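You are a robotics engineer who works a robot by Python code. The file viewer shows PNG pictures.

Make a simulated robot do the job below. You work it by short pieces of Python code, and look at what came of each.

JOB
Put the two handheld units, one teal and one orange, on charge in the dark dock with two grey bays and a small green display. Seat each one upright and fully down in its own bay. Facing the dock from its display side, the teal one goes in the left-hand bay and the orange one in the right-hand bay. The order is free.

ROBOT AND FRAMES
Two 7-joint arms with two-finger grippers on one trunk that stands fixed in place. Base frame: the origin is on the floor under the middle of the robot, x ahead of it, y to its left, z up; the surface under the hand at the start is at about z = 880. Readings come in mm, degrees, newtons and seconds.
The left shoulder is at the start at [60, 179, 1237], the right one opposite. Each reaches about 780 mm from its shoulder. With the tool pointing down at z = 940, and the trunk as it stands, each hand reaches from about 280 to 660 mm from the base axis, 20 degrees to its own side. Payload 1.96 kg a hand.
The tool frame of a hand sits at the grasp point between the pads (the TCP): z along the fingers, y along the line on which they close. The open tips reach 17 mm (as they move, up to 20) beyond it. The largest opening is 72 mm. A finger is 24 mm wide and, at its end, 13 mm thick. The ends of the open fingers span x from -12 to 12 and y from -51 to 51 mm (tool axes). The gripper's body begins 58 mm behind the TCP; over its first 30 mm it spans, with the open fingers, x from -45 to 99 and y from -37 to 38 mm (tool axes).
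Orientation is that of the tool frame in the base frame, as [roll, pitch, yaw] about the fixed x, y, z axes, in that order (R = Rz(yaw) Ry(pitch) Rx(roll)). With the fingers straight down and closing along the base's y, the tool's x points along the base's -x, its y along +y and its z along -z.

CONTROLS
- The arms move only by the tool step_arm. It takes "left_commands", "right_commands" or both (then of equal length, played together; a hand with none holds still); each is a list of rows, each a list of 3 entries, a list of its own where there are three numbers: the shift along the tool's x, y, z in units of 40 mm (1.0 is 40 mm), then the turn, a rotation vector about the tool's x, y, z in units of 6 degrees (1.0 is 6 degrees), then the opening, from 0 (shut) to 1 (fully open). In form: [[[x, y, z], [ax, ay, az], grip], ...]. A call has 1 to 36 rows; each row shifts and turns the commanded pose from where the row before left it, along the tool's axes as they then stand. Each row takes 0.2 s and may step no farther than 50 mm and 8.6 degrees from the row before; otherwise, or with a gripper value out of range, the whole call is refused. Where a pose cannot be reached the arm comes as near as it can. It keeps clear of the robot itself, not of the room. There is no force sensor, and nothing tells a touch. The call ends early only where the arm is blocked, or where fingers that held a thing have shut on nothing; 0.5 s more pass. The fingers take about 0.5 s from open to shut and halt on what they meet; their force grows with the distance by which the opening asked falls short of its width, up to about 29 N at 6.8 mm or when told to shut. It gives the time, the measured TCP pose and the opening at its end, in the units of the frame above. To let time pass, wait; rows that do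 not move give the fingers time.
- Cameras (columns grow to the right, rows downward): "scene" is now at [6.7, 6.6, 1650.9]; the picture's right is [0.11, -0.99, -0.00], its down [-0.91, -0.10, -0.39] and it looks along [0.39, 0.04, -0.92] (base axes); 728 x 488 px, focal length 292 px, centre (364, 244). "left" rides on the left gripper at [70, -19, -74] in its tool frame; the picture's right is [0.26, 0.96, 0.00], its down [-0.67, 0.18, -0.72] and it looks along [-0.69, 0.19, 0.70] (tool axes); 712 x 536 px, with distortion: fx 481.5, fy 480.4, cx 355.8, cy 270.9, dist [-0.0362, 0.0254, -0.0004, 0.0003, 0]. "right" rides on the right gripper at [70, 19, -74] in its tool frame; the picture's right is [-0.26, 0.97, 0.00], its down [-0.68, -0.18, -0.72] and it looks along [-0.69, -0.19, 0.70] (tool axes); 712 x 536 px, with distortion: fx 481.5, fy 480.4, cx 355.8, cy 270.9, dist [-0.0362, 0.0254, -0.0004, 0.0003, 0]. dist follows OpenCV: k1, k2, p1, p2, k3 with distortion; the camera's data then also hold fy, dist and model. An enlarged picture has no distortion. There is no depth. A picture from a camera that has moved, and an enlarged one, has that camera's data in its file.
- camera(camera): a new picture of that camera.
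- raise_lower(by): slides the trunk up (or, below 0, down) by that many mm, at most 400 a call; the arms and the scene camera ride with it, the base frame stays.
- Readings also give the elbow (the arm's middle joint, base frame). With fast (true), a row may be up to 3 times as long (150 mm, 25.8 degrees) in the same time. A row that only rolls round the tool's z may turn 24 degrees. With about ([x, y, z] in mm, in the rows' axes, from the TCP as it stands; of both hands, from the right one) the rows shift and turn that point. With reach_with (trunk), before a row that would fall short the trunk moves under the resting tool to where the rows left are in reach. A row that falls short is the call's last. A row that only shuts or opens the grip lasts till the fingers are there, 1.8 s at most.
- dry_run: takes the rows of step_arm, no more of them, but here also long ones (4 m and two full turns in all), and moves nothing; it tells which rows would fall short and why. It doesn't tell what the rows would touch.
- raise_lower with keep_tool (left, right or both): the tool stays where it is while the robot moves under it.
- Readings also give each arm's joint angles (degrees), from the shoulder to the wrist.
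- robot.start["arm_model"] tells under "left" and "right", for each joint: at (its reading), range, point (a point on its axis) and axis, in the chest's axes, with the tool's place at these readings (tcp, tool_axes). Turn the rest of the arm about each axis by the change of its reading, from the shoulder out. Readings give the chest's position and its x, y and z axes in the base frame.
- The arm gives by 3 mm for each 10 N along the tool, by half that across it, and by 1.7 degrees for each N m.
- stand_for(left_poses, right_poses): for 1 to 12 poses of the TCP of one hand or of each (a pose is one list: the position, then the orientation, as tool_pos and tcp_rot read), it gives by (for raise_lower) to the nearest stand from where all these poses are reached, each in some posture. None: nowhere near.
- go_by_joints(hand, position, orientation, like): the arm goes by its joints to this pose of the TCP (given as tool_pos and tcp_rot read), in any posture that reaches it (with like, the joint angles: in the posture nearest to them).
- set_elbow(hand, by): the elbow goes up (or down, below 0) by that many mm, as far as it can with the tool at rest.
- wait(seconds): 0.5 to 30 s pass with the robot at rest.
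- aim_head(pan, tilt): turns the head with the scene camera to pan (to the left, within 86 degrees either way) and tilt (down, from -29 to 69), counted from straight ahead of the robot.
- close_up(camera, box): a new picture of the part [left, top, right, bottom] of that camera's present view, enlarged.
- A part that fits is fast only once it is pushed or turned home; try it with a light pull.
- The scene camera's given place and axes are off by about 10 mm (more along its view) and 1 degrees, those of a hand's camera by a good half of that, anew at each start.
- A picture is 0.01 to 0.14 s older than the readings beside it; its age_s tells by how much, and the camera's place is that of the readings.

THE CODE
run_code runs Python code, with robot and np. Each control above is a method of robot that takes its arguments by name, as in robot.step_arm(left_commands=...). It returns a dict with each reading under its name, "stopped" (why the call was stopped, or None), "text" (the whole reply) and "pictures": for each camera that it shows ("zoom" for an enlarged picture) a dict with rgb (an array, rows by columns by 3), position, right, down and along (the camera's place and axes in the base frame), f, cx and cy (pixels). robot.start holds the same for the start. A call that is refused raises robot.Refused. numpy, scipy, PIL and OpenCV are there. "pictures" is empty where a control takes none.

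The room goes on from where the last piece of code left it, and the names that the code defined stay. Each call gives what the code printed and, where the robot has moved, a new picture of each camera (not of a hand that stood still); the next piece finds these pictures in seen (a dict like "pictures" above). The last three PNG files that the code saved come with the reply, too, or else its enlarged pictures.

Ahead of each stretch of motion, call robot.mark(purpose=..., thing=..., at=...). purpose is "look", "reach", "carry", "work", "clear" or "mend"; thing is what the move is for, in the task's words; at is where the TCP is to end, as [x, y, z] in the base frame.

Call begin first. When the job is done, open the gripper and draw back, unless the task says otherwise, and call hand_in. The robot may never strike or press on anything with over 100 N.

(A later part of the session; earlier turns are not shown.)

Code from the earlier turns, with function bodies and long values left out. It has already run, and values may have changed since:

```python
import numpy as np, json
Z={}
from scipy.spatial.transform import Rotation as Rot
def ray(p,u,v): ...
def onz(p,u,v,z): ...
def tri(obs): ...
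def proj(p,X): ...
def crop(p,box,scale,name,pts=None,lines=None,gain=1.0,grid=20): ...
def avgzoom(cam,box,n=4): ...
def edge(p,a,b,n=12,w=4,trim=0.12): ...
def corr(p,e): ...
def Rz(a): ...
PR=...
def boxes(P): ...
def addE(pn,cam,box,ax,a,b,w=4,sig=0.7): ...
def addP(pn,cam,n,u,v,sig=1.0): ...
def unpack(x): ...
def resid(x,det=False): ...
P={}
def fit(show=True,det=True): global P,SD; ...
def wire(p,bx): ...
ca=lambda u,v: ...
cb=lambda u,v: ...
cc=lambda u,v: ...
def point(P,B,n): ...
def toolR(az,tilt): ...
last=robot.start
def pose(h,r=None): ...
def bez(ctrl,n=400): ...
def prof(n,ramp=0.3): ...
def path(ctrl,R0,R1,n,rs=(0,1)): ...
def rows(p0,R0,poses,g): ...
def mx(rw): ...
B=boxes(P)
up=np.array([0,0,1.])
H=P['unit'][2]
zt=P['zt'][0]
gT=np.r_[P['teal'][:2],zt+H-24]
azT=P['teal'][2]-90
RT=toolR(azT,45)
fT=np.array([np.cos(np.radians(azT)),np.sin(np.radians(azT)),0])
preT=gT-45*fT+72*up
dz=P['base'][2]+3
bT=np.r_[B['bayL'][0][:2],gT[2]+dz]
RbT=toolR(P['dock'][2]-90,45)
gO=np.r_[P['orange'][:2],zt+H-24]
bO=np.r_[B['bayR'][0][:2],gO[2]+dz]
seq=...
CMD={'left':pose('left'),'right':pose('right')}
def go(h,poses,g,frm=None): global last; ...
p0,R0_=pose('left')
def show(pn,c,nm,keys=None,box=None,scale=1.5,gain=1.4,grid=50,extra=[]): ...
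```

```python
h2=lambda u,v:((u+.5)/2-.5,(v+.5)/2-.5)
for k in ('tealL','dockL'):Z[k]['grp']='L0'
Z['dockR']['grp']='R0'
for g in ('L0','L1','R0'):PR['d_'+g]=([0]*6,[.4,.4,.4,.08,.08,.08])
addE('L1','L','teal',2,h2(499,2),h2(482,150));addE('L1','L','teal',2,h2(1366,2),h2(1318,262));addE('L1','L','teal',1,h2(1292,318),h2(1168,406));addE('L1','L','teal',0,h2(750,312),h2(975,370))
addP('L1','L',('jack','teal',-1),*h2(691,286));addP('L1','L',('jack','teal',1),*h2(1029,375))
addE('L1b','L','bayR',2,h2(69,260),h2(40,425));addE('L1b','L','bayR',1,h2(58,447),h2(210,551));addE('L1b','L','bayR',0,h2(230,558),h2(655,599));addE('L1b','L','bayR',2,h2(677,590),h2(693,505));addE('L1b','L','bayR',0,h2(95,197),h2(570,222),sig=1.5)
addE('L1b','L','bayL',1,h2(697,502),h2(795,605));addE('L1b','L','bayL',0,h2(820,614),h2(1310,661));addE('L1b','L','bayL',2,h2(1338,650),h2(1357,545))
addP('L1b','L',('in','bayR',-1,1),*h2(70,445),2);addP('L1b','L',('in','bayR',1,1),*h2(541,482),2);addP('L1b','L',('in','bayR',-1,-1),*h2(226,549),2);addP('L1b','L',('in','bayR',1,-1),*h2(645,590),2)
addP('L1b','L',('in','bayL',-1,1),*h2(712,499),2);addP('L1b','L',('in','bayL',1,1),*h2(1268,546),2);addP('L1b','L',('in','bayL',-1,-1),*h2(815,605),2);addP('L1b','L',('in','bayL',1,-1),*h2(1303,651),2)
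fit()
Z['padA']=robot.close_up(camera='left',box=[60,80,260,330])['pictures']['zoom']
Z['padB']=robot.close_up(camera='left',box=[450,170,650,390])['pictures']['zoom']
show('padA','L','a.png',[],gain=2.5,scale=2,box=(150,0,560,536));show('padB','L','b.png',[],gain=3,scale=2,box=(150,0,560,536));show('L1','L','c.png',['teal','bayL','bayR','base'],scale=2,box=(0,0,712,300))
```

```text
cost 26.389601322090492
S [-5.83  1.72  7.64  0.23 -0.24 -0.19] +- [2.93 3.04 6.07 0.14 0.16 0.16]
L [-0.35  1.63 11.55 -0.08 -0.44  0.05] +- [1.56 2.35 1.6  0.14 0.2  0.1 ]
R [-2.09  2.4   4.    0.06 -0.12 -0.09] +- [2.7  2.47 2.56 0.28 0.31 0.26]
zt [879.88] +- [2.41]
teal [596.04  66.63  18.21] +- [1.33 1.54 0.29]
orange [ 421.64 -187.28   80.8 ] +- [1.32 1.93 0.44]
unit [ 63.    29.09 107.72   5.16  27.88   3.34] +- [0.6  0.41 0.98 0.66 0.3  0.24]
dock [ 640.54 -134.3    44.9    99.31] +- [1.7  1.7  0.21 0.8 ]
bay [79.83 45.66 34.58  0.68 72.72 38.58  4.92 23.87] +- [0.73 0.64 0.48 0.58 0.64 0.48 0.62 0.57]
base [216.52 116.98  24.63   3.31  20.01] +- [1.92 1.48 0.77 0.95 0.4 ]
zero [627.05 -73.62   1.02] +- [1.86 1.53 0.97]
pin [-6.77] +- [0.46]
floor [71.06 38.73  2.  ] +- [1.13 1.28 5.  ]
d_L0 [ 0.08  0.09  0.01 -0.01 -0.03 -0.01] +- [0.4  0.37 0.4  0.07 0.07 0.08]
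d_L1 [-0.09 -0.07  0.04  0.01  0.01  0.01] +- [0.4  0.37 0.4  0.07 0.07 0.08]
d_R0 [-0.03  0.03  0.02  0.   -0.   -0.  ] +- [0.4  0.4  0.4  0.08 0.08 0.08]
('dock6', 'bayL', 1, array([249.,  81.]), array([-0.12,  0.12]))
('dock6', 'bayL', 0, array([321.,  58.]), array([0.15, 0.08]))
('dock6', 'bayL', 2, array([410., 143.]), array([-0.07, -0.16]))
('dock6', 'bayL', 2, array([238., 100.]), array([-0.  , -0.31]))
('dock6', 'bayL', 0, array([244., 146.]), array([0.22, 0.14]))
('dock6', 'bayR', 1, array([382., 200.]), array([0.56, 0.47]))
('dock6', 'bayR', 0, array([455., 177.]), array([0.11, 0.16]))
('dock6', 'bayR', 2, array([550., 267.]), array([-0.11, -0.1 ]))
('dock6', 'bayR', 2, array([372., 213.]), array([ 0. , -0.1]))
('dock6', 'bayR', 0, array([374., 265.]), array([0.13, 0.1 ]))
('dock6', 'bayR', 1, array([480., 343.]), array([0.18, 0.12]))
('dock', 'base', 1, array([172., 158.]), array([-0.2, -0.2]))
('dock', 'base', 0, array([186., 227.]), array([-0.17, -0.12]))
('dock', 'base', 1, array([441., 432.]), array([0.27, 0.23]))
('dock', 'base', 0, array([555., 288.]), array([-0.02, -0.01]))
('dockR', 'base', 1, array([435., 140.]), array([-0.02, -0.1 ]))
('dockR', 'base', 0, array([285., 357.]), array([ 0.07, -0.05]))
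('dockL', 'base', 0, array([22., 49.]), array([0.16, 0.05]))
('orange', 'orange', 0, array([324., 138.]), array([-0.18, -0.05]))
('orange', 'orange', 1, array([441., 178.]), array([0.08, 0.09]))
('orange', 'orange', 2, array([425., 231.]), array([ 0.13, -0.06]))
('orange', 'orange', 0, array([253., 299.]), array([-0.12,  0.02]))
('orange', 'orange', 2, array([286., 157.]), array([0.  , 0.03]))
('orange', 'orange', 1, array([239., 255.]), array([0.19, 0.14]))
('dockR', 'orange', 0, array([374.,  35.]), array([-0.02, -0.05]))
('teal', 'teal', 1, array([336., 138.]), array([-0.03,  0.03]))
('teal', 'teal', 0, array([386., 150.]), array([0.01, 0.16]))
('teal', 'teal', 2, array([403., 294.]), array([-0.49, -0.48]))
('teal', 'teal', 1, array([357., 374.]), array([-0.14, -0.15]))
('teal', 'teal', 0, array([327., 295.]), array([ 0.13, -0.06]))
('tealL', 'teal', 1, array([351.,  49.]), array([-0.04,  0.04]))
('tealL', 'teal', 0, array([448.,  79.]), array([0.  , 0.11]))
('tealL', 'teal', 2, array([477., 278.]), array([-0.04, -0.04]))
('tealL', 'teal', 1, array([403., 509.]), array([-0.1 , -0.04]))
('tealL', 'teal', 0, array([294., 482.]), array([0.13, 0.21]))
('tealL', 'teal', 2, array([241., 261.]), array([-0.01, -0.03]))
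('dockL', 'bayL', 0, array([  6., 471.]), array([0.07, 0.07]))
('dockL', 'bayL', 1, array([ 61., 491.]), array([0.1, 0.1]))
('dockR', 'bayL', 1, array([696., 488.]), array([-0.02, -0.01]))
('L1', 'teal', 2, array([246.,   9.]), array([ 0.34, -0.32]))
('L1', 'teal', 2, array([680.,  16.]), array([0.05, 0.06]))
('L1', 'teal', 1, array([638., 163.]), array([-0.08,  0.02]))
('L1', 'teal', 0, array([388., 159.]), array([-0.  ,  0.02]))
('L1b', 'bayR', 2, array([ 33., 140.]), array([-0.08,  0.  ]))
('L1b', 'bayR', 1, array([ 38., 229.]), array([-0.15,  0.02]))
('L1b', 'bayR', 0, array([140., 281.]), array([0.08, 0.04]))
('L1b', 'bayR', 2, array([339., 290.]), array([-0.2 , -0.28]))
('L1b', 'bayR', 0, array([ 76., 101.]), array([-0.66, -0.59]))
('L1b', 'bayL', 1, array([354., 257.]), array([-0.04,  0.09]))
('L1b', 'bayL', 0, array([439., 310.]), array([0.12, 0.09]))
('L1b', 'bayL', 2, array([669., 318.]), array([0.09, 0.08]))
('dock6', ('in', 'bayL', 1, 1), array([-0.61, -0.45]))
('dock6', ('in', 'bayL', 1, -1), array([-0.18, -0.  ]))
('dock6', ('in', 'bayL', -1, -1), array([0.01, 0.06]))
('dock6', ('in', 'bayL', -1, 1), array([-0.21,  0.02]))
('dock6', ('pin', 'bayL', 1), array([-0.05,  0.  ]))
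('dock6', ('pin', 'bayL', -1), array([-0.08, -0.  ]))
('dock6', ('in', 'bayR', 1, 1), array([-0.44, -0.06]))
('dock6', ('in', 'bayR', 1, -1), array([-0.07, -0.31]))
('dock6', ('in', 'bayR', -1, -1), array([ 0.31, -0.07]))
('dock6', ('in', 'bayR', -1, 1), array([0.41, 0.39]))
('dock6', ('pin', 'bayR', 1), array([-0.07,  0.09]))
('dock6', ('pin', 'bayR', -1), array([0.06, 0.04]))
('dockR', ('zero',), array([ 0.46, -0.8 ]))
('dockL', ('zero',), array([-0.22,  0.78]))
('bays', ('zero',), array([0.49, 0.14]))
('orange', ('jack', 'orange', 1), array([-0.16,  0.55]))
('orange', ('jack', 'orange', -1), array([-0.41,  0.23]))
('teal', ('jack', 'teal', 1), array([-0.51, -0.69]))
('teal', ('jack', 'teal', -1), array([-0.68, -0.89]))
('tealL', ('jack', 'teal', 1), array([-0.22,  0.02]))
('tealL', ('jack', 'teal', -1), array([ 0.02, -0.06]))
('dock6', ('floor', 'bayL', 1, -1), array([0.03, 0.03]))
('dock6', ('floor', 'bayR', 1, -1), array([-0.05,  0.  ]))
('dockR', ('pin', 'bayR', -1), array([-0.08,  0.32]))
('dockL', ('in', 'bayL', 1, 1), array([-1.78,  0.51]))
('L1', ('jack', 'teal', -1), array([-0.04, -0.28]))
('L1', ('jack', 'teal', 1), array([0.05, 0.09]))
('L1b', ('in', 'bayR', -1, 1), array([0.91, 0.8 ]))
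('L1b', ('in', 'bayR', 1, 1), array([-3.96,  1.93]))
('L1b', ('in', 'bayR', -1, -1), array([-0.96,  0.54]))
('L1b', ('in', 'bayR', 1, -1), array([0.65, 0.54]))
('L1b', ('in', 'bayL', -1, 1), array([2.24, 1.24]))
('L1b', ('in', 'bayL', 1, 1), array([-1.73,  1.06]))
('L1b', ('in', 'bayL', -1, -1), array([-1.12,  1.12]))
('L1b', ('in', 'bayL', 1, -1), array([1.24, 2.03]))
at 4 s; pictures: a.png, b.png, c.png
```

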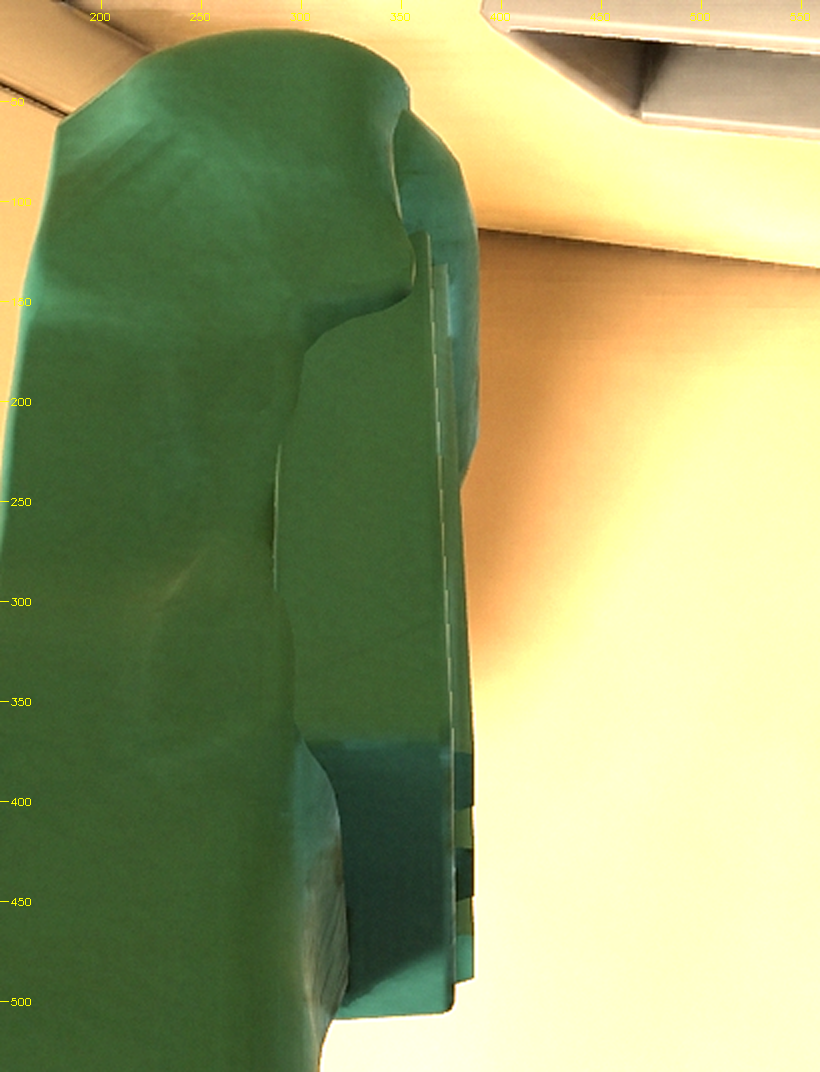

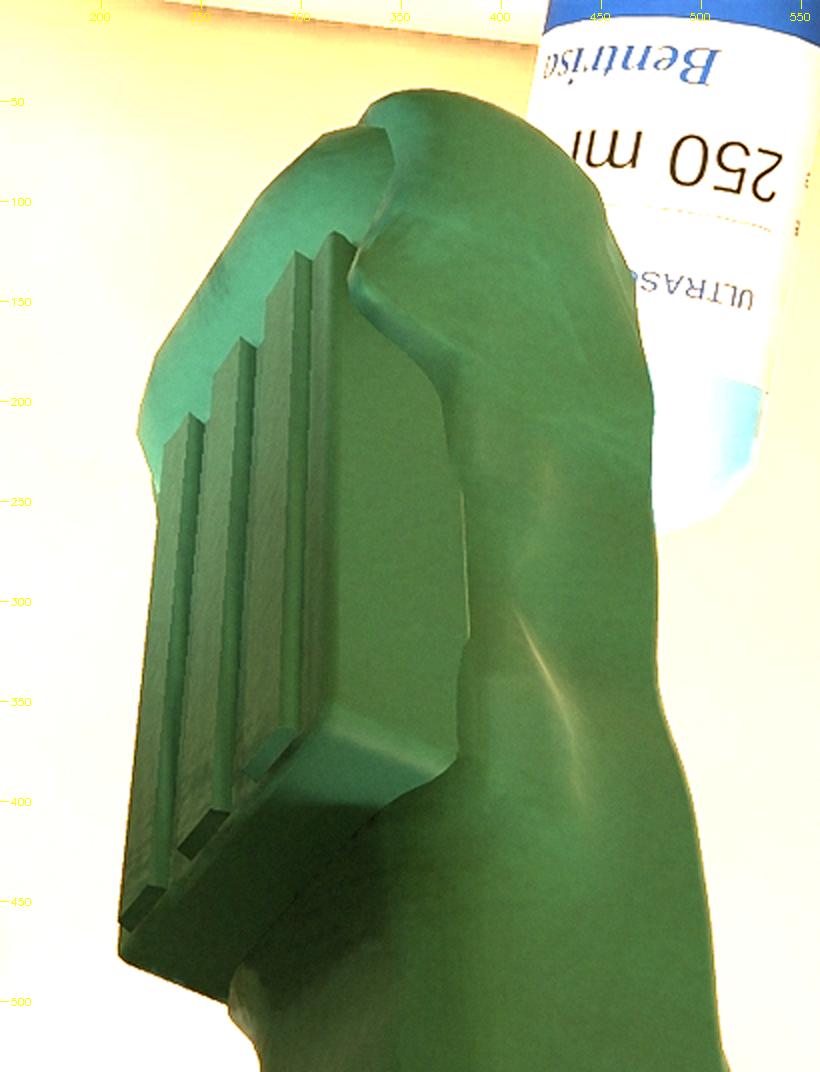

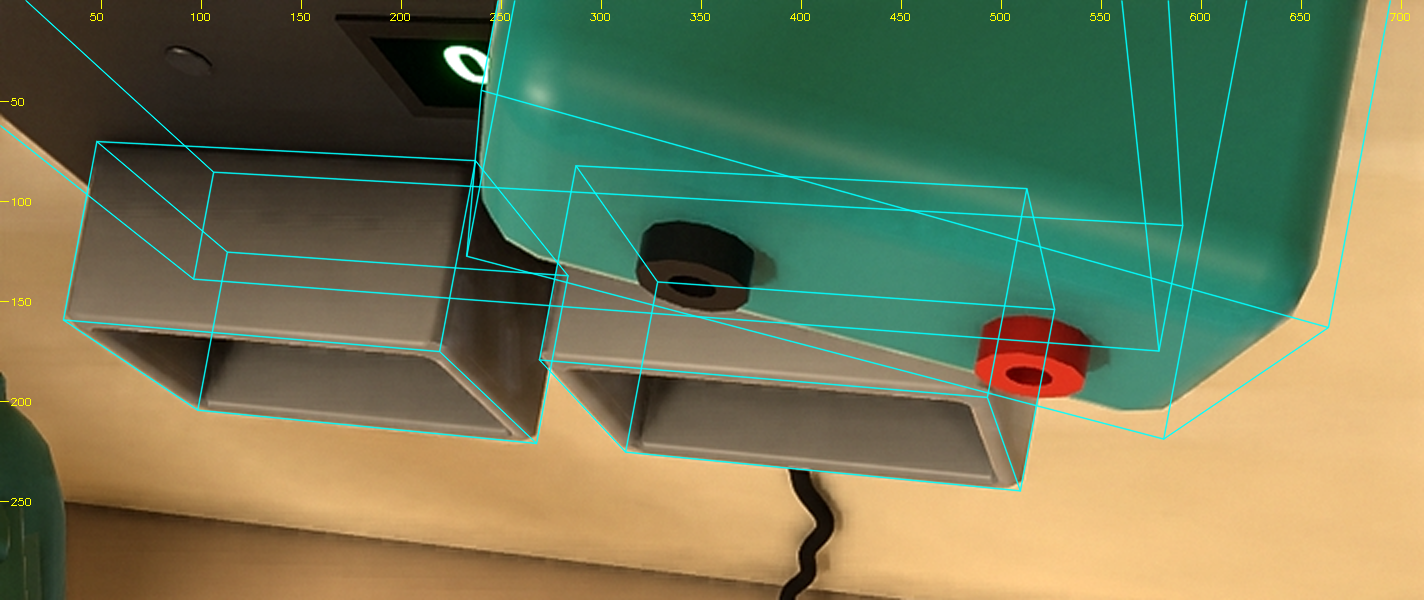

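```python
TP={'L1':pose('left')}
_point2=point
def point(P,B,n):
    if n[0]=='rib':
        _,tp,side,i,s,end=n;d,w,zr,zf,yy=P['rib'];p,R=TP[tp]
        return p+R@np.array([i*d+s*w,side*yy,zf if end else zr])
    return _point2(P,B,n)
PR['rib']=([6,1.5,-15,8,36],[3,2,10,10,0.5])
PR['L']=([0]*6,[3.5,3.5,8,.4,.4,.4]);PR['R']=([0]*6,[3.5,3.5,8,.4,.4,.4]);PR['S']=([0]*6,[6,6,15,.7,.7,.7])
hp=lambda u,v:(150+(u+.5)/2-.5,(v+.5)/2-.5)
for pn,side,pts in (('padB',1,[(280,728),(244,770),(213,809),(177,849),(149,884),(118,919)]),('padA',-1,[(472,752),(473,804),(472,848),(473,897),(473,935),(473,978)])):
    for (i,s),q in zip([(1,1),(1,-1),(0,1),(0,-1),(-1,1),(-1,-1)],pts): addP(pn,'L',('rib','L1',side,i,s,0),*hp(*q),2.5)
for i,q in zip((1,0,-1),[(296,250),(240,337),(190,411)]): addP('padB','L',('rib','L1',1,i,1,1),*hp(*q),2.5)
addP('padA','L',('rib','L1',-1,1,1,1),*hp(447,264),2.5)
fit(det=False)
x=np.concatenate([P[k] for k in PR])
for d in resid(x,True)[-16:]:print(d)
```

```text
cost 314.7238337501208
S [-7.45  8.78 -4.01  0.35 -0.16 -0.27] +- [2.69 3.51 4.81 0.15 0.16 0.16]
L [ 2.47 -1.12  8.64 -0.41 -0.58 -0.03] +- [0.33 1.89 1.09 0.14 0.19 0.08]
R [-7.93  2.69  1.21  0.09 -0.15 -0.12] +- [3.46 2.31 2.48 0.28 0.33 0.26]
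zt [874.94] +- [2.7]
teal [597.65  67.35  18.18] +- [0.62 0.84 0.28]
orange [ 420.13 -191.52   80.85] +- [1.45 2.34 0.43]
unit [ 64.1   29.5  109.14   4.85  28.47   3.43] +- [0.59 0.41 0.95 0.65 0.29 0.24]
dock [ 642.58 -137.24   44.9   101.17] +- [0.99 1.99 0.2  0.75]
bay [81.09 46.5  35.07  0.51 74.05 39.36  4.88 24.31] +- [0.73 0.64 0.48 0.61 0.62 0.47 0.63 0.57]
base [219.89 118.68  26.01   3.31  20.12] +- [1.86 1.46 0.75 0.95 0.4 ]
zero [628.87 -75.48   0.74] +- [1.28 1.64 0.99]
pin [-6.96] +- [0.47]
floor [72.4  39.55  2.  ] +- [1.13 1.3  5.  ]
d_L0 [ 0.11  0.17  0.21 -0.01  0.01 -0.02] +- [0.4  0.38 0.42 0.07 0.07 0.07]
d_L1 [-0.25 -0.    0.02  0.04 -0.01  0.06] +- [0.42 0.37 0.39 0.07 0.07 0.08]
d_R0 [-0.07  0.03  0.    0.   -0.01 -0.  ] +- [0.4  0.4  0.4  0.08 0.08 0.08]
rib [  5.41   1.56 -12.7   14.53  30.89] +- [0.16 0.1  2.32 2.87 0.73]
('padB', ('rib', 'L1', 1, 1, 1, 0), array([ 4.35, -2.68]))
('padB', ('rib', 'L1', 1, 1, -1, 0), array([2.  , 0.64]))
('padB', ('rib', 'L1', 1, 0, 1, 0), array([ 3.09, -1.64]))
('padB', ('rib', 'L1', 1, 0, -1, 0), array([2.37, 0.72]))
('padB', ('rib', 'L1', 1, -1, 1, 0), array([ 3.1 , -0.92]))
('padB', ('rib', 'L1', 1, -1, -1, 0), array([1.33, 2.22]))
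('padA', ('rib', 'L1', -1, 1, 1, 0), array([-1.41, -1.65]))
('padA', ('rib', 'L1', -1, 1, -1, 0), array([-1.5 ,  0.52]))
('padA', ('rib', 'L1', -1, 0, 1, 0), array([-0.7 , -1.66]))
('padA', ('rib', 'L1', -1, 0, -1, 0), array([-0.83, -0.56]))
('padA', ('rib', 'L1', -1, -1, 1, 0), array([-0.56, -1.5 ]))
('padA', ('rib', 'L1', -1, -1, -1, 0), array([-0.21,  0.37]))
('padB', ('rib', 'L1', 1, 1, 1, 1), array([-74.12,   0.31]))
('padB', ('rib', 'L1', 1, 0, 1, 1), array([-72.48,  -0.68]))
('padB', ('rib', 'L1', 1, -1, 1, 1), array([-72.08,   2.01]))
('padA', ('rib', 'L1', -1, 1, 1, 1), array([91.  , 38.45]))
at 4 s; pictures: none, as the robot has not moved
```

```python
def point(P,B,n):
    if n[0]=='rib':
        _,tp,side,i,s,end=n;d,w,zr,zf,yr,yf=P['rib'];p,R=TP[tp]
        return p+R@np.array([i*d+s*w,side*(yf if end else yr),zf if end else zr])
    return _point2(P,B,n)
PR['rib']=([6,1.5,-15,8,31,38],[3,2,10,10,10,10]);del P['rib']
fit(det=False)
x=np.concatenate([P[k] for k in PR])
for d in resid(x,True)[-16:]:print(d)
show('S1','S','a.png',[],gain=1.5,scale=1.5)
Z['S1r']=robot.close_up(camera='scene',box=[480,120,601,201])['pictures']['zoom']
show('S1r','S','b.png',[],gain=1.8,scale=1.5)
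```

```text
cost 28.619204114887346
S [-7.28  1.4   0.13  0.23 -0.27 -0.28] +- [2.58 3.07 4.18 0.14 0.15 0.15]
L [ 2.06  4.28  9.36 -0.11 -0.33  0.  ] +- [0.27 1.78 1.   0.13 0.16 0.07]
R [-2.69  4.32  2.83 -0.03 -0.01 -0.09] +- [2.74 2.36 2.42 0.28 0.31 0.26]
zt [880.59] +- [2.37]
teal [597.97  69.17  18.32] +- [0.61 0.75 0.27]
orange [ 422.59 -187.14   80.88] +- [1.29 1.97 0.43]
unit [ 63.47  29.34 108.62   5.14  28.1    3.39] +- [0.54 0.39 0.85 0.66 0.26 0.24]
dock [ 643.2  -133.35   45.    100.12] +- [0.93 1.7  0.19 0.64]
bay [80.45 46.02 34.84  0.64 73.31 38.89  4.91 24.07] +- [0.65 0.6  0.46 0.59 0.54 0.44 0.63 0.56]
base [218.22 117.91  24.88   3.33  20.2 ] +- [1.66 1.4  0.74 0.95 0.39]
zero [629.63 -72.29   0.87] +- [1.24 1.43 0.98]
pin [-6.85] +- [0.46]
floor [71.65 39.07  2.  ] +- [1.08 1.28 5.  ]
d_L0 [ 0.    0.21  0.09 -0.03 -0.05 -0.03] +- [0.39 0.38 0.4  0.07 0.07 0.07]
d_L1 [-0.19 -0.16 -0.07  0.02  0.    0.03] +- [0.4  0.37 0.4  0.07 0.07 0.07]
d_R0 [-0.03  0.05  0.01 -0.   -0.   -0.  ] +- [0.4  0.4  0.4  0.08 0.08 0.08]
rib [  5.04   1.31 -19.02   9.54  28.92  37.31] +- [0.14 0.08 2.2  2.74 0.65 0.84]
('padB', ('rib', 'L1', 1, 1, 1, 0), array([ 0.05, -1.12]))
('padB', ('rib', 'L1', 1, 1, -1, 0), array([-0.2 , -0.13]))
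('padB', ('rib', 'L1', 1, 0, 1, 0), array([-0.75, -0.28]))
('padB', ('rib', 'L1', 1, 0, -1, 0), array([ 0.44, -0.03]))
('padB', ('rib', 'L1', 1, -1, 1, 0), array([-0.37,  0.32]))
('padB', ('rib', 'L1', 1, -1, -1, 0), array([-0.39,  1.52]))
('padA', ('rib', 'L1', -1, 1, 1, 0), array([-0.25,  0.51]))
('padA', ('rib', 'L1', -1, 1, -1, 0), array([-0.57, -0.04]))
('padA', ('rib', 'L1', -1, 0, 1, 0), array([0.09, 0.23]))
('padA', ('rib', 'L1', -1, 0, -1, 0), array([-0.24, -1.1 ]))
('padA', ('rib', 'L1', -1, -1, 1, 0), array([-0.1 ,  0.21]))
('padA', ('rib', 'L1', -1, -1, -1, 0), array([ 0.05, -0.11]))
('padB', ('rib', 'L1', 1, 1, 1, 1), array([0.88, 0.88]))
('padB', ('rib', 'L1', 1, 0, 1, 1), array([ 1.15, -1.8 ]))
('padB', ('rib', 'L1', 1, -1, 1, 1), array([ 0.17, -0.58]))
('padA', ('rib', 'L1', -1, 1, 1, 1), array([1.3 , 1.53]))
at 4 s; pictures: a.png, b.png
```

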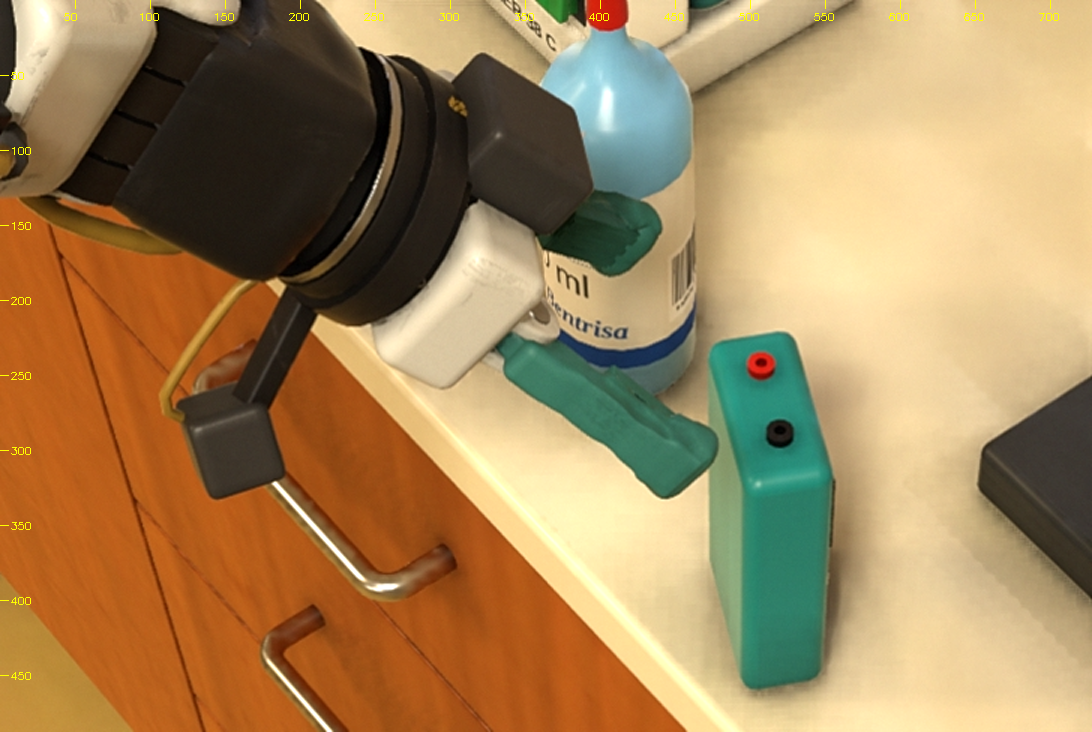

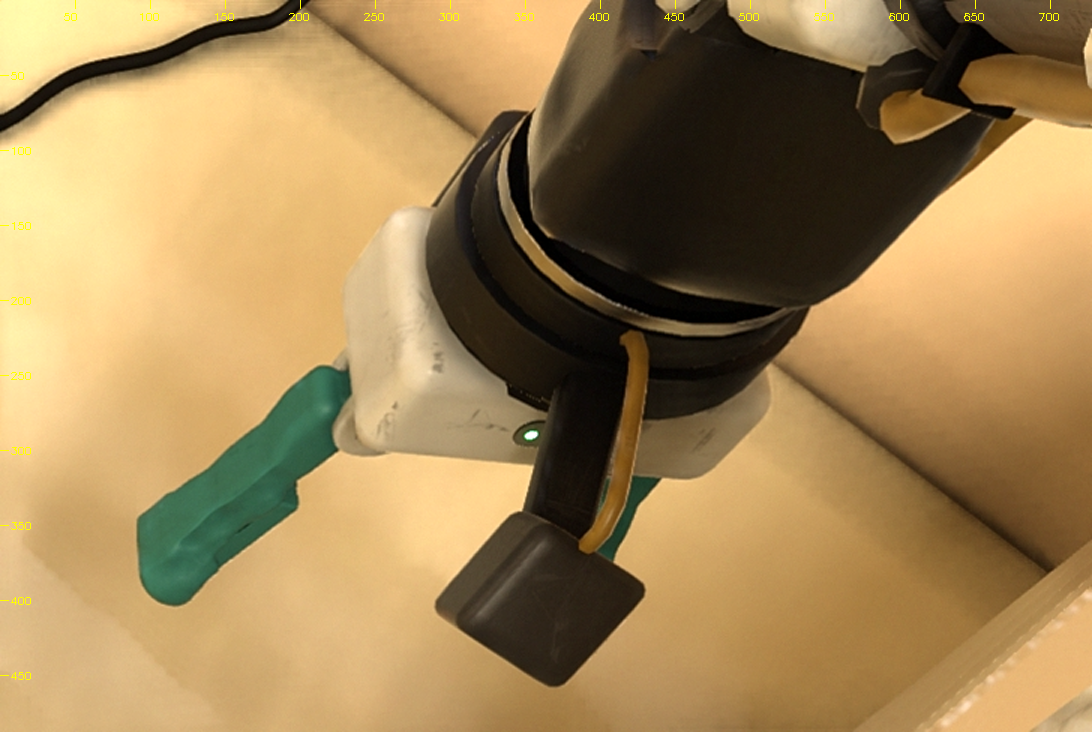

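```python
pL,RL=TP['L1']
cA=corr(Z['padA'],P['L']+P['d_L1']);cB=corr(Z['padB'],P['L']+P['d_L1']);cF=corr(seen['left'],P['L']+P['d_L1'])
def tray(c,u,v):
    o,d=ray(c,u,v);return RL.T@(o-pL),RL.T@d
def sym(a,b):
    M=np.diag([1,-1,1.]);rs=[(M@a[0],M@a[1]),b];A=np.zeros((3,3));bb=np.zeros(3)
    for o,d in rs: m=np.eye(3)-np.outer(d,d);A+=m;bb+=m@o
    X=np.linalg.solve(A,bb);return X,np.linalg.norm(np.cross(X-b[0],b[1]))
for nm,a,b in (('cusp',(412,290),(350,290)),('waist',(395,170),(393,175)),('top',(408,105),(361,120)),('tip',(395,72),(375,102)),('padfront',(428,234),(333,231)),('padrear near',(452,750),(322,722)),('padrear far',(452,1008),(119,957)),('outer tip',(58,125),(632,265))):
    print(nm,sym(tray(cA,*hp(*a)),tray(cB,*hp(*b))))
print('hub',sym(tray(cF,127,450),tray(cF,565,489)))
for q in [(410,112),(440,138),(460,165),(475,230),(479,300),(479,420),(462,485)]:
    o,d=tray(cA,*hp(*q));print('A',q,[o+d*(x-o[0])/d[0] for x in (0,-8,-12)])
for q in [(325,133),(260,190),(155,355),(138,430),(157,490)]:
    o,d=tray(cB,*hp(*q));print('B',q,[o+d*(x-o[0])/d[0] for x in (0,-8,-12)])
```

```text
cusp (array([ 7.4 , 38.13,  6.2 ]), np.float64(0.07237999154061991))
waist (array([ 9.96, 40.18, 11.37]), np.float64(0.30189610811843176))
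top (array([ 8.41, 41.77, 18.62]), np.float64(0.10638676013948466))
tip (array([ 8.83, 42.77, 20.13]), np.float64(0.2849575411813906))
padfront (array([ 7.2 , 38.73, 10.74]), np.float64(0.0006149131694339388))
padrear near (array([  7.41,  29.59, -19.55]), np.float64(0.1923068703479861))
padrear far (array([ -8.75,  30.05, -18.7 ]), np.float64(0.029023946960774007))
outer tip (array([ 7.21, 54.81, 13.03]), np.float64(0.22942285993358494))
hub (array([  7.72,  26.19, -48.67]), np.float64(0.5138522339839254))
A (410, 112) [array([  0.  , -45.7 ,  32.31]), array([ -8.  , -49.64,  45.67]), array([-12.  , -51.6 ,  52.35])]
A (440, 138) [array([  0.  , -43.67,  30.48]), array([ -8.  , -47.34,  43.6 ]), array([-12.  , -49.17,  50.16])]
A (460, 165) [array([  0.  , -42.09,  28.36]), array([ -8.  , -45.55,  41.2 ]), array([-12.  , -47.28,  47.62])]
A (475, 230) [array([  0.  , -39.88,  22.77]), array([ -8.  , -43.06,  34.89]), array([-12.  , -44.65,  40.95])]
A (479, 300) [array([ -0.  , -38.18,  16.94]), array([ -8.  , -41.13,  28.3 ]), array([-12.  , -42.61,  33.98])]
A (479, 420) [array([  0.  , -35.8 ,   7.76]), array([ -8.  , -38.45,  17.92]), array([-12.  , -39.78,  23.01])]
A (462, 485) [array([  0.  , -35.3 ,   2.99]), array([ -8.  , -37.88,  12.54]), array([-12.  , -39.17,  17.32])]
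B (325, 133) [array([ 0.  , 47.93, 30.36]), array([-8.  , 56.16, 43.46]), array([-12.  ,  60.27,  50.01])]
B (260, 190) [array([ 0.  , 42.37, 23.65]), array([-8.  , 49.88, 35.89]), array([-12.  ,  53.63,  42.  ])]
B (155, 355) [array([-0.  , 33.18,  8.55]), array([-8.  , 39.49, 18.82]), array([-12.  ,  42.65,  23.96])]
B (138, 430) [array([ 0.  , 31.16,  3.08]), array([-8.  , 37.21, 12.64]), array([-12.  ,  40.24,  17.43])]
B (157, 490) [array([ 0.  , 31.27, -0.58]), array([-8.  , 37.33,  8.51]), array([-12.  ,  40.37,  13.05])]
at 4 s; pictures: none, as the robot has not moved
```

```python
B=boxes(P);H=P['unit'][2];zt=P['zt'][0]
gT=np.r_[P['teal'][:2],zt+H-22];RT=toolR(P['teal'][2],30);preT=gT-80*RT[:,2]
bT=np.r_[B['bayL'][0][:2],gT[2]+P['base'][2]+3];RbT=toolR(P['dock'][2],30)
gO=np.r_[P['orange'][:2],gT[2]];RO=toolR(P['orange'][2],20)
p0,R0_=pose('right')
print(robot.dry_run(right_commands=rows(p0,R0_,[(bT+55*up,RbT),(bT,RbT),(bT-70*RbT[:,2],RbT),(gO-80*RO[:,2],RO),(gO,RO)],1))['text'])
pl,Rl=pose('left');backL=pl-85*fT+15*up
d=robot.dry_run(left_commands=rows(pl,Rl,[(backL,Rl)],1))['text'];print(d)
if 'every row' in d:
    robot.mark(purpose='mend',thing='left hand makes room at the teal handheld unit',at=backL.tolist())
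    go('left',path([pl,backL],Rl,Rl,5),1)
    p0,R0_=pose('right')
    d=robot.dry_run(right_commands=rows(p0,R0_,[(preT,RT),(gT,RT),(gT+80*up,RT),(bT+55*up,RbT),(bT,RbT)],1))['text'];print(d)
    if 'every row' in d:
        robot.mark(purpose='reach',thing='teal handheld unit',at=gT.tolist())
        go('right',path([p0,preT-70*RT[:,2],preT],R0_,RT,14),1)
```

```text
every row is in reach
every row is in reach
max step (np.float64(21.57834562704016), np.float64(0.0)) 5
time_s: 5.5
left_tool_pos: [545.0, 190.1, 1057.0]
left_tcp_rot: [179.9, 45.3, 108.4]
left_finger_gap: 72.1
left_joint angles: [45.6, 55.3, 38.9, 89.4, 20.1, 45.7, -106.5]
left_elbow: [242.1, 331.6, 1368.6]
right_tool_pos: [411.1, -274.1, 1133.0]
right_tcp_rot: [-179.9, -0.1, 180.0]
right_finger_gap: 72.0
right_joint angles: [13.0, 13.6, -2.5, 115.2, 0.8, 51.2, -16.0]
right_elbow: [151.3, -202.4, 1493.3]
left joints allow a turn about the tool's z of: [110.0, -290.0]
trunk travel left (down, up): [-782.0, 208.0]
chest position: [1.9, 1.1, 1238.0]
chest axes: [[1.0, 0.0, -0.0019], [0.0, 1.0, -0.0004], [0.0019, 0.0004, 1.0]]
head pan, tilt: [6.5, 66.9]
stopped None err [-2.15  0.25  0.2 ] [ 0.   0.  -0.1]
every row is in reach
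max step (np.float64(35.03701261424031), np.float64(3.2011161817206757)) 14
time_s: 9.5
left_tool_pos: [545.3, 190.6, 1056.7]
left_tcp_rot: [-179.9, 45.5, 108.5]
left_finger_gap: 72.1
left_joint angles: [45.6, 55.3, 38.9, 89.4, 20.1, 45.7, -106.5]
left_elbow: [242.1, 331.6, 1368.6]
right_tool_pos: [561.0, 56.7, 1037.4]
right_tcp_rot: [-180.0, 30.1, -161.7]
right_finger_gap: 72.0
right_joint angles: [-27.7, 45.0, -1.5, 91.2, -12.9, 14.2, 20.3]
right_elbow: [248.5, -79.3, 1408.0]
right joints allow a turn about the tool's z of: [210.0, -230.0]
trunk travel left (down, up): [-782.0, 208.0]
chest position: [2.9, 3.1, 1237.3]
chest axes: [[1.0, 0.0, -0.0023], [0.0, 1.0, -0.0012], [0.0023, 0.0012, 1.0]]
head pan, tilt: [6.5, 66.9]
stopped None err [1.  0.1 0.9] [ 0.03 -0.09 -0.02]
at 10 s; pictures: scene, right, left
```

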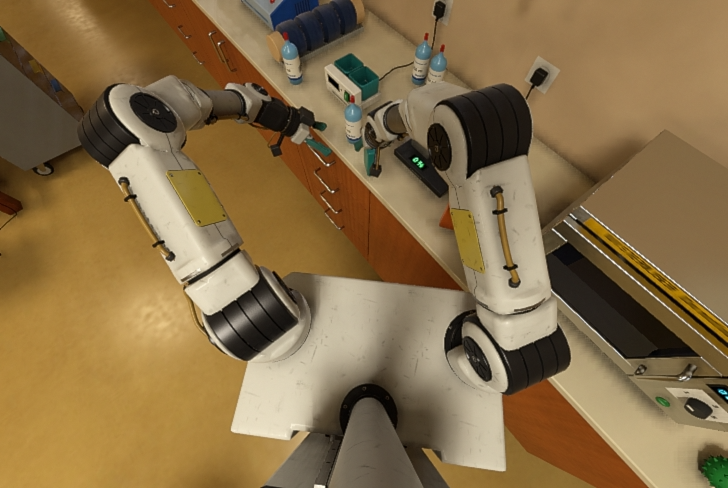

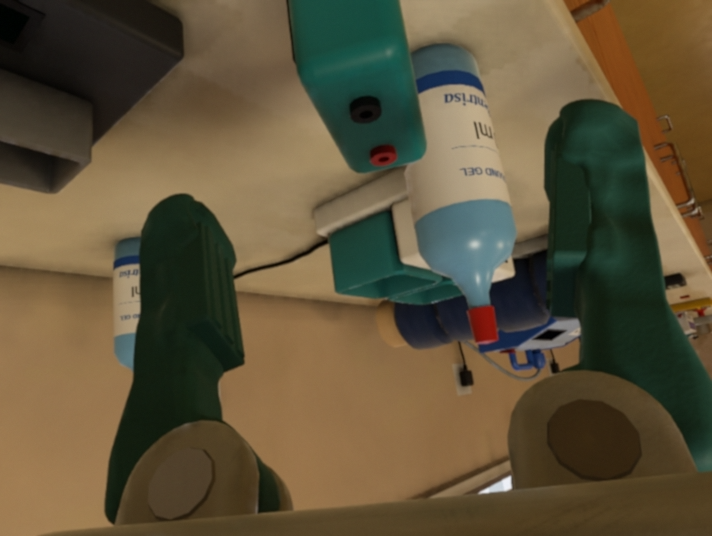

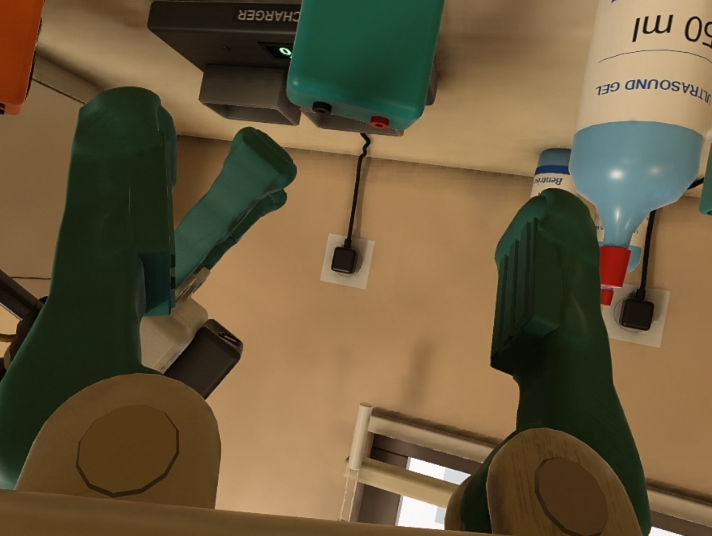

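```python
def zoom(name,cam,box,grp):
    Z[name]=robot.close_up(camera=cam,box=box)['pictures']['zoom'];Z[name]['grp']=grp
    if 'd_'+grp not in PR: PR['d_'+grp]=([0]*6,[.4,.4,.4,.08,.08,.08])
TP['R1']=pose('right');TP['L2']=pose('left')
zoom('R1t','right',[250,0,490,180],'R1');zoom('R1d','right',[0,0,266,200],'R1');zoom('L2','left',[140,0,460,240],'L2')
zoom('RpA','right',[100,185,300,385],'R1');zoom('RpB','right',[480,100,680,330],'R1')
show('R1t','R','a.png',['teal'],scale=1.5);show('R1d','R','b.png',['bayL','base'],scale=1.5,gain=2);show('L2','L','c.png',[],scale=2,box=(0,0,712,330))
```

```text
at 10 s; pictures: a.png, b.png, c.png
```

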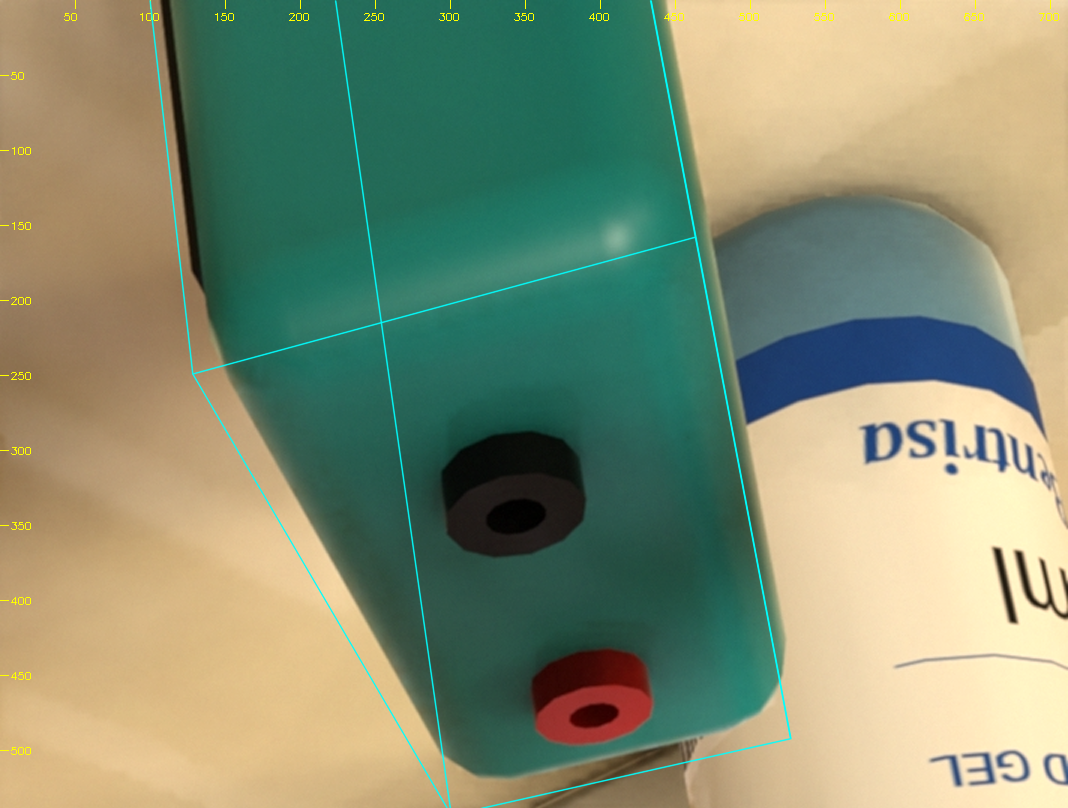

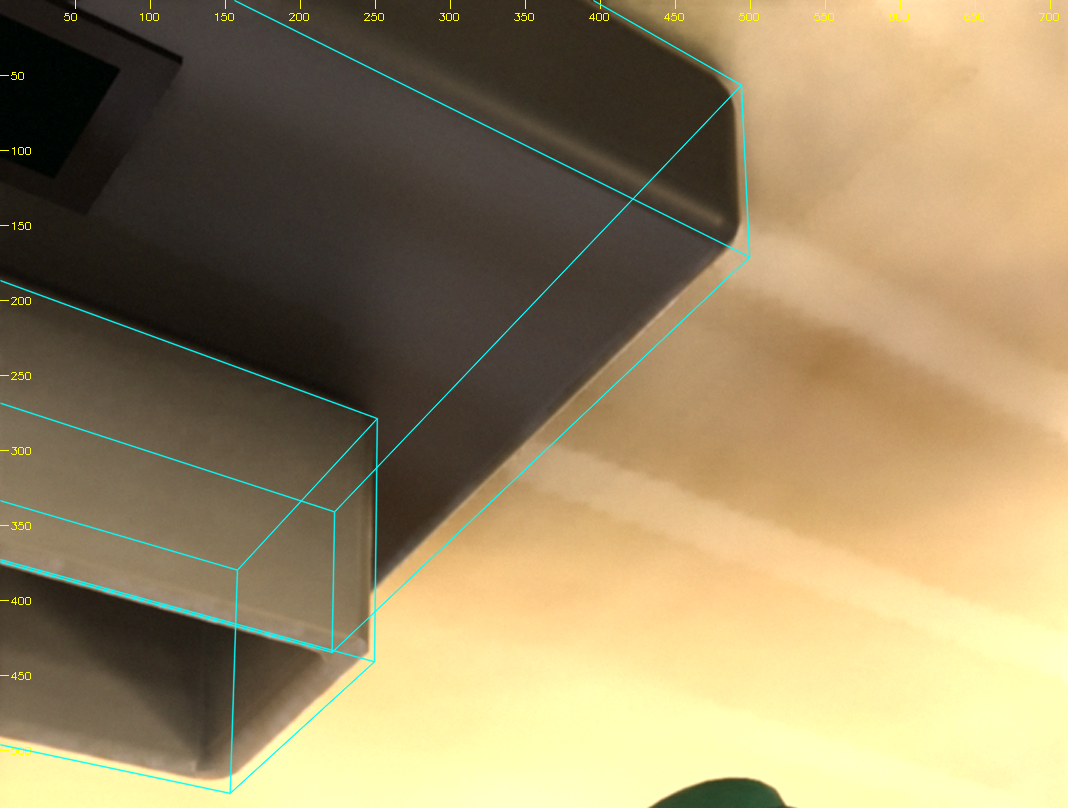

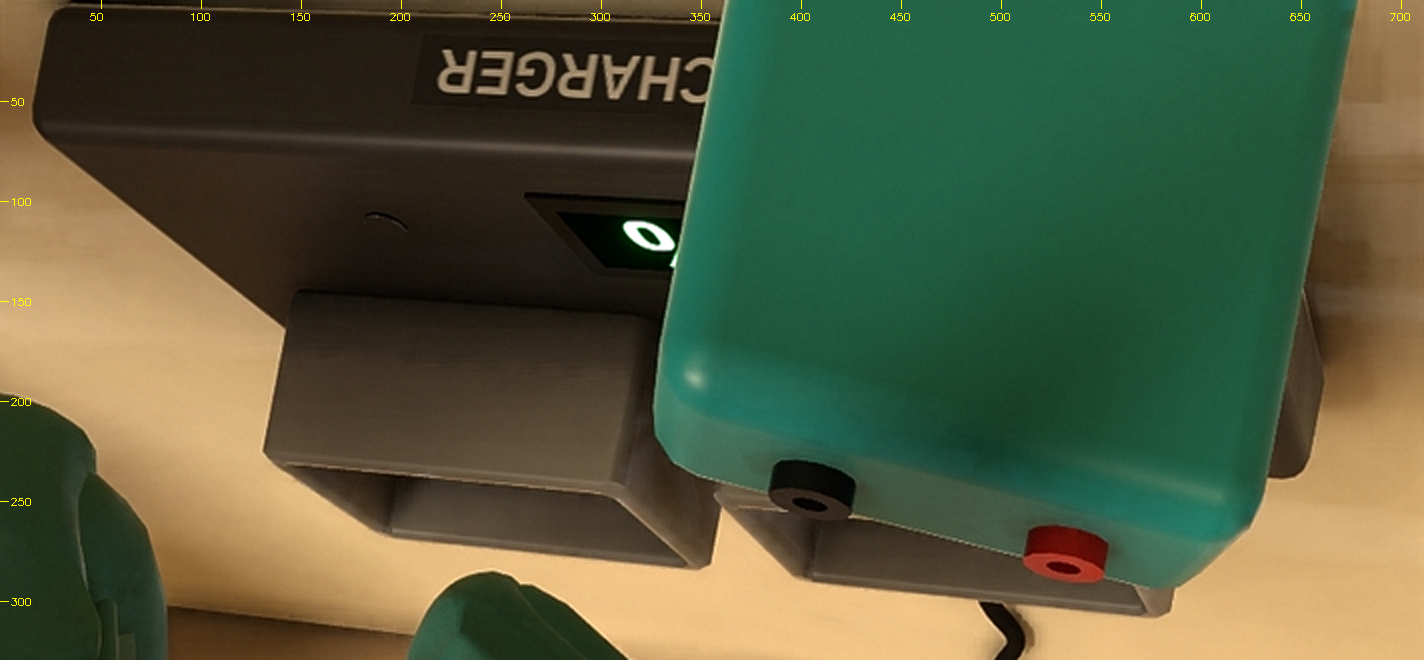

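```python
show('RpA','R','a.png',[],gain=3.5,scale=2,box=(150,0,560,536));show('RpB','R','b.png',[],gain=3.5,scale=2,box=(150,0,560,536));show('R1t','R','c.png',[],scale=2,box=(80,0,560,536),gain=1.8)
```

```text
at 10 s; pictures: a.png, b.png, c.png
```

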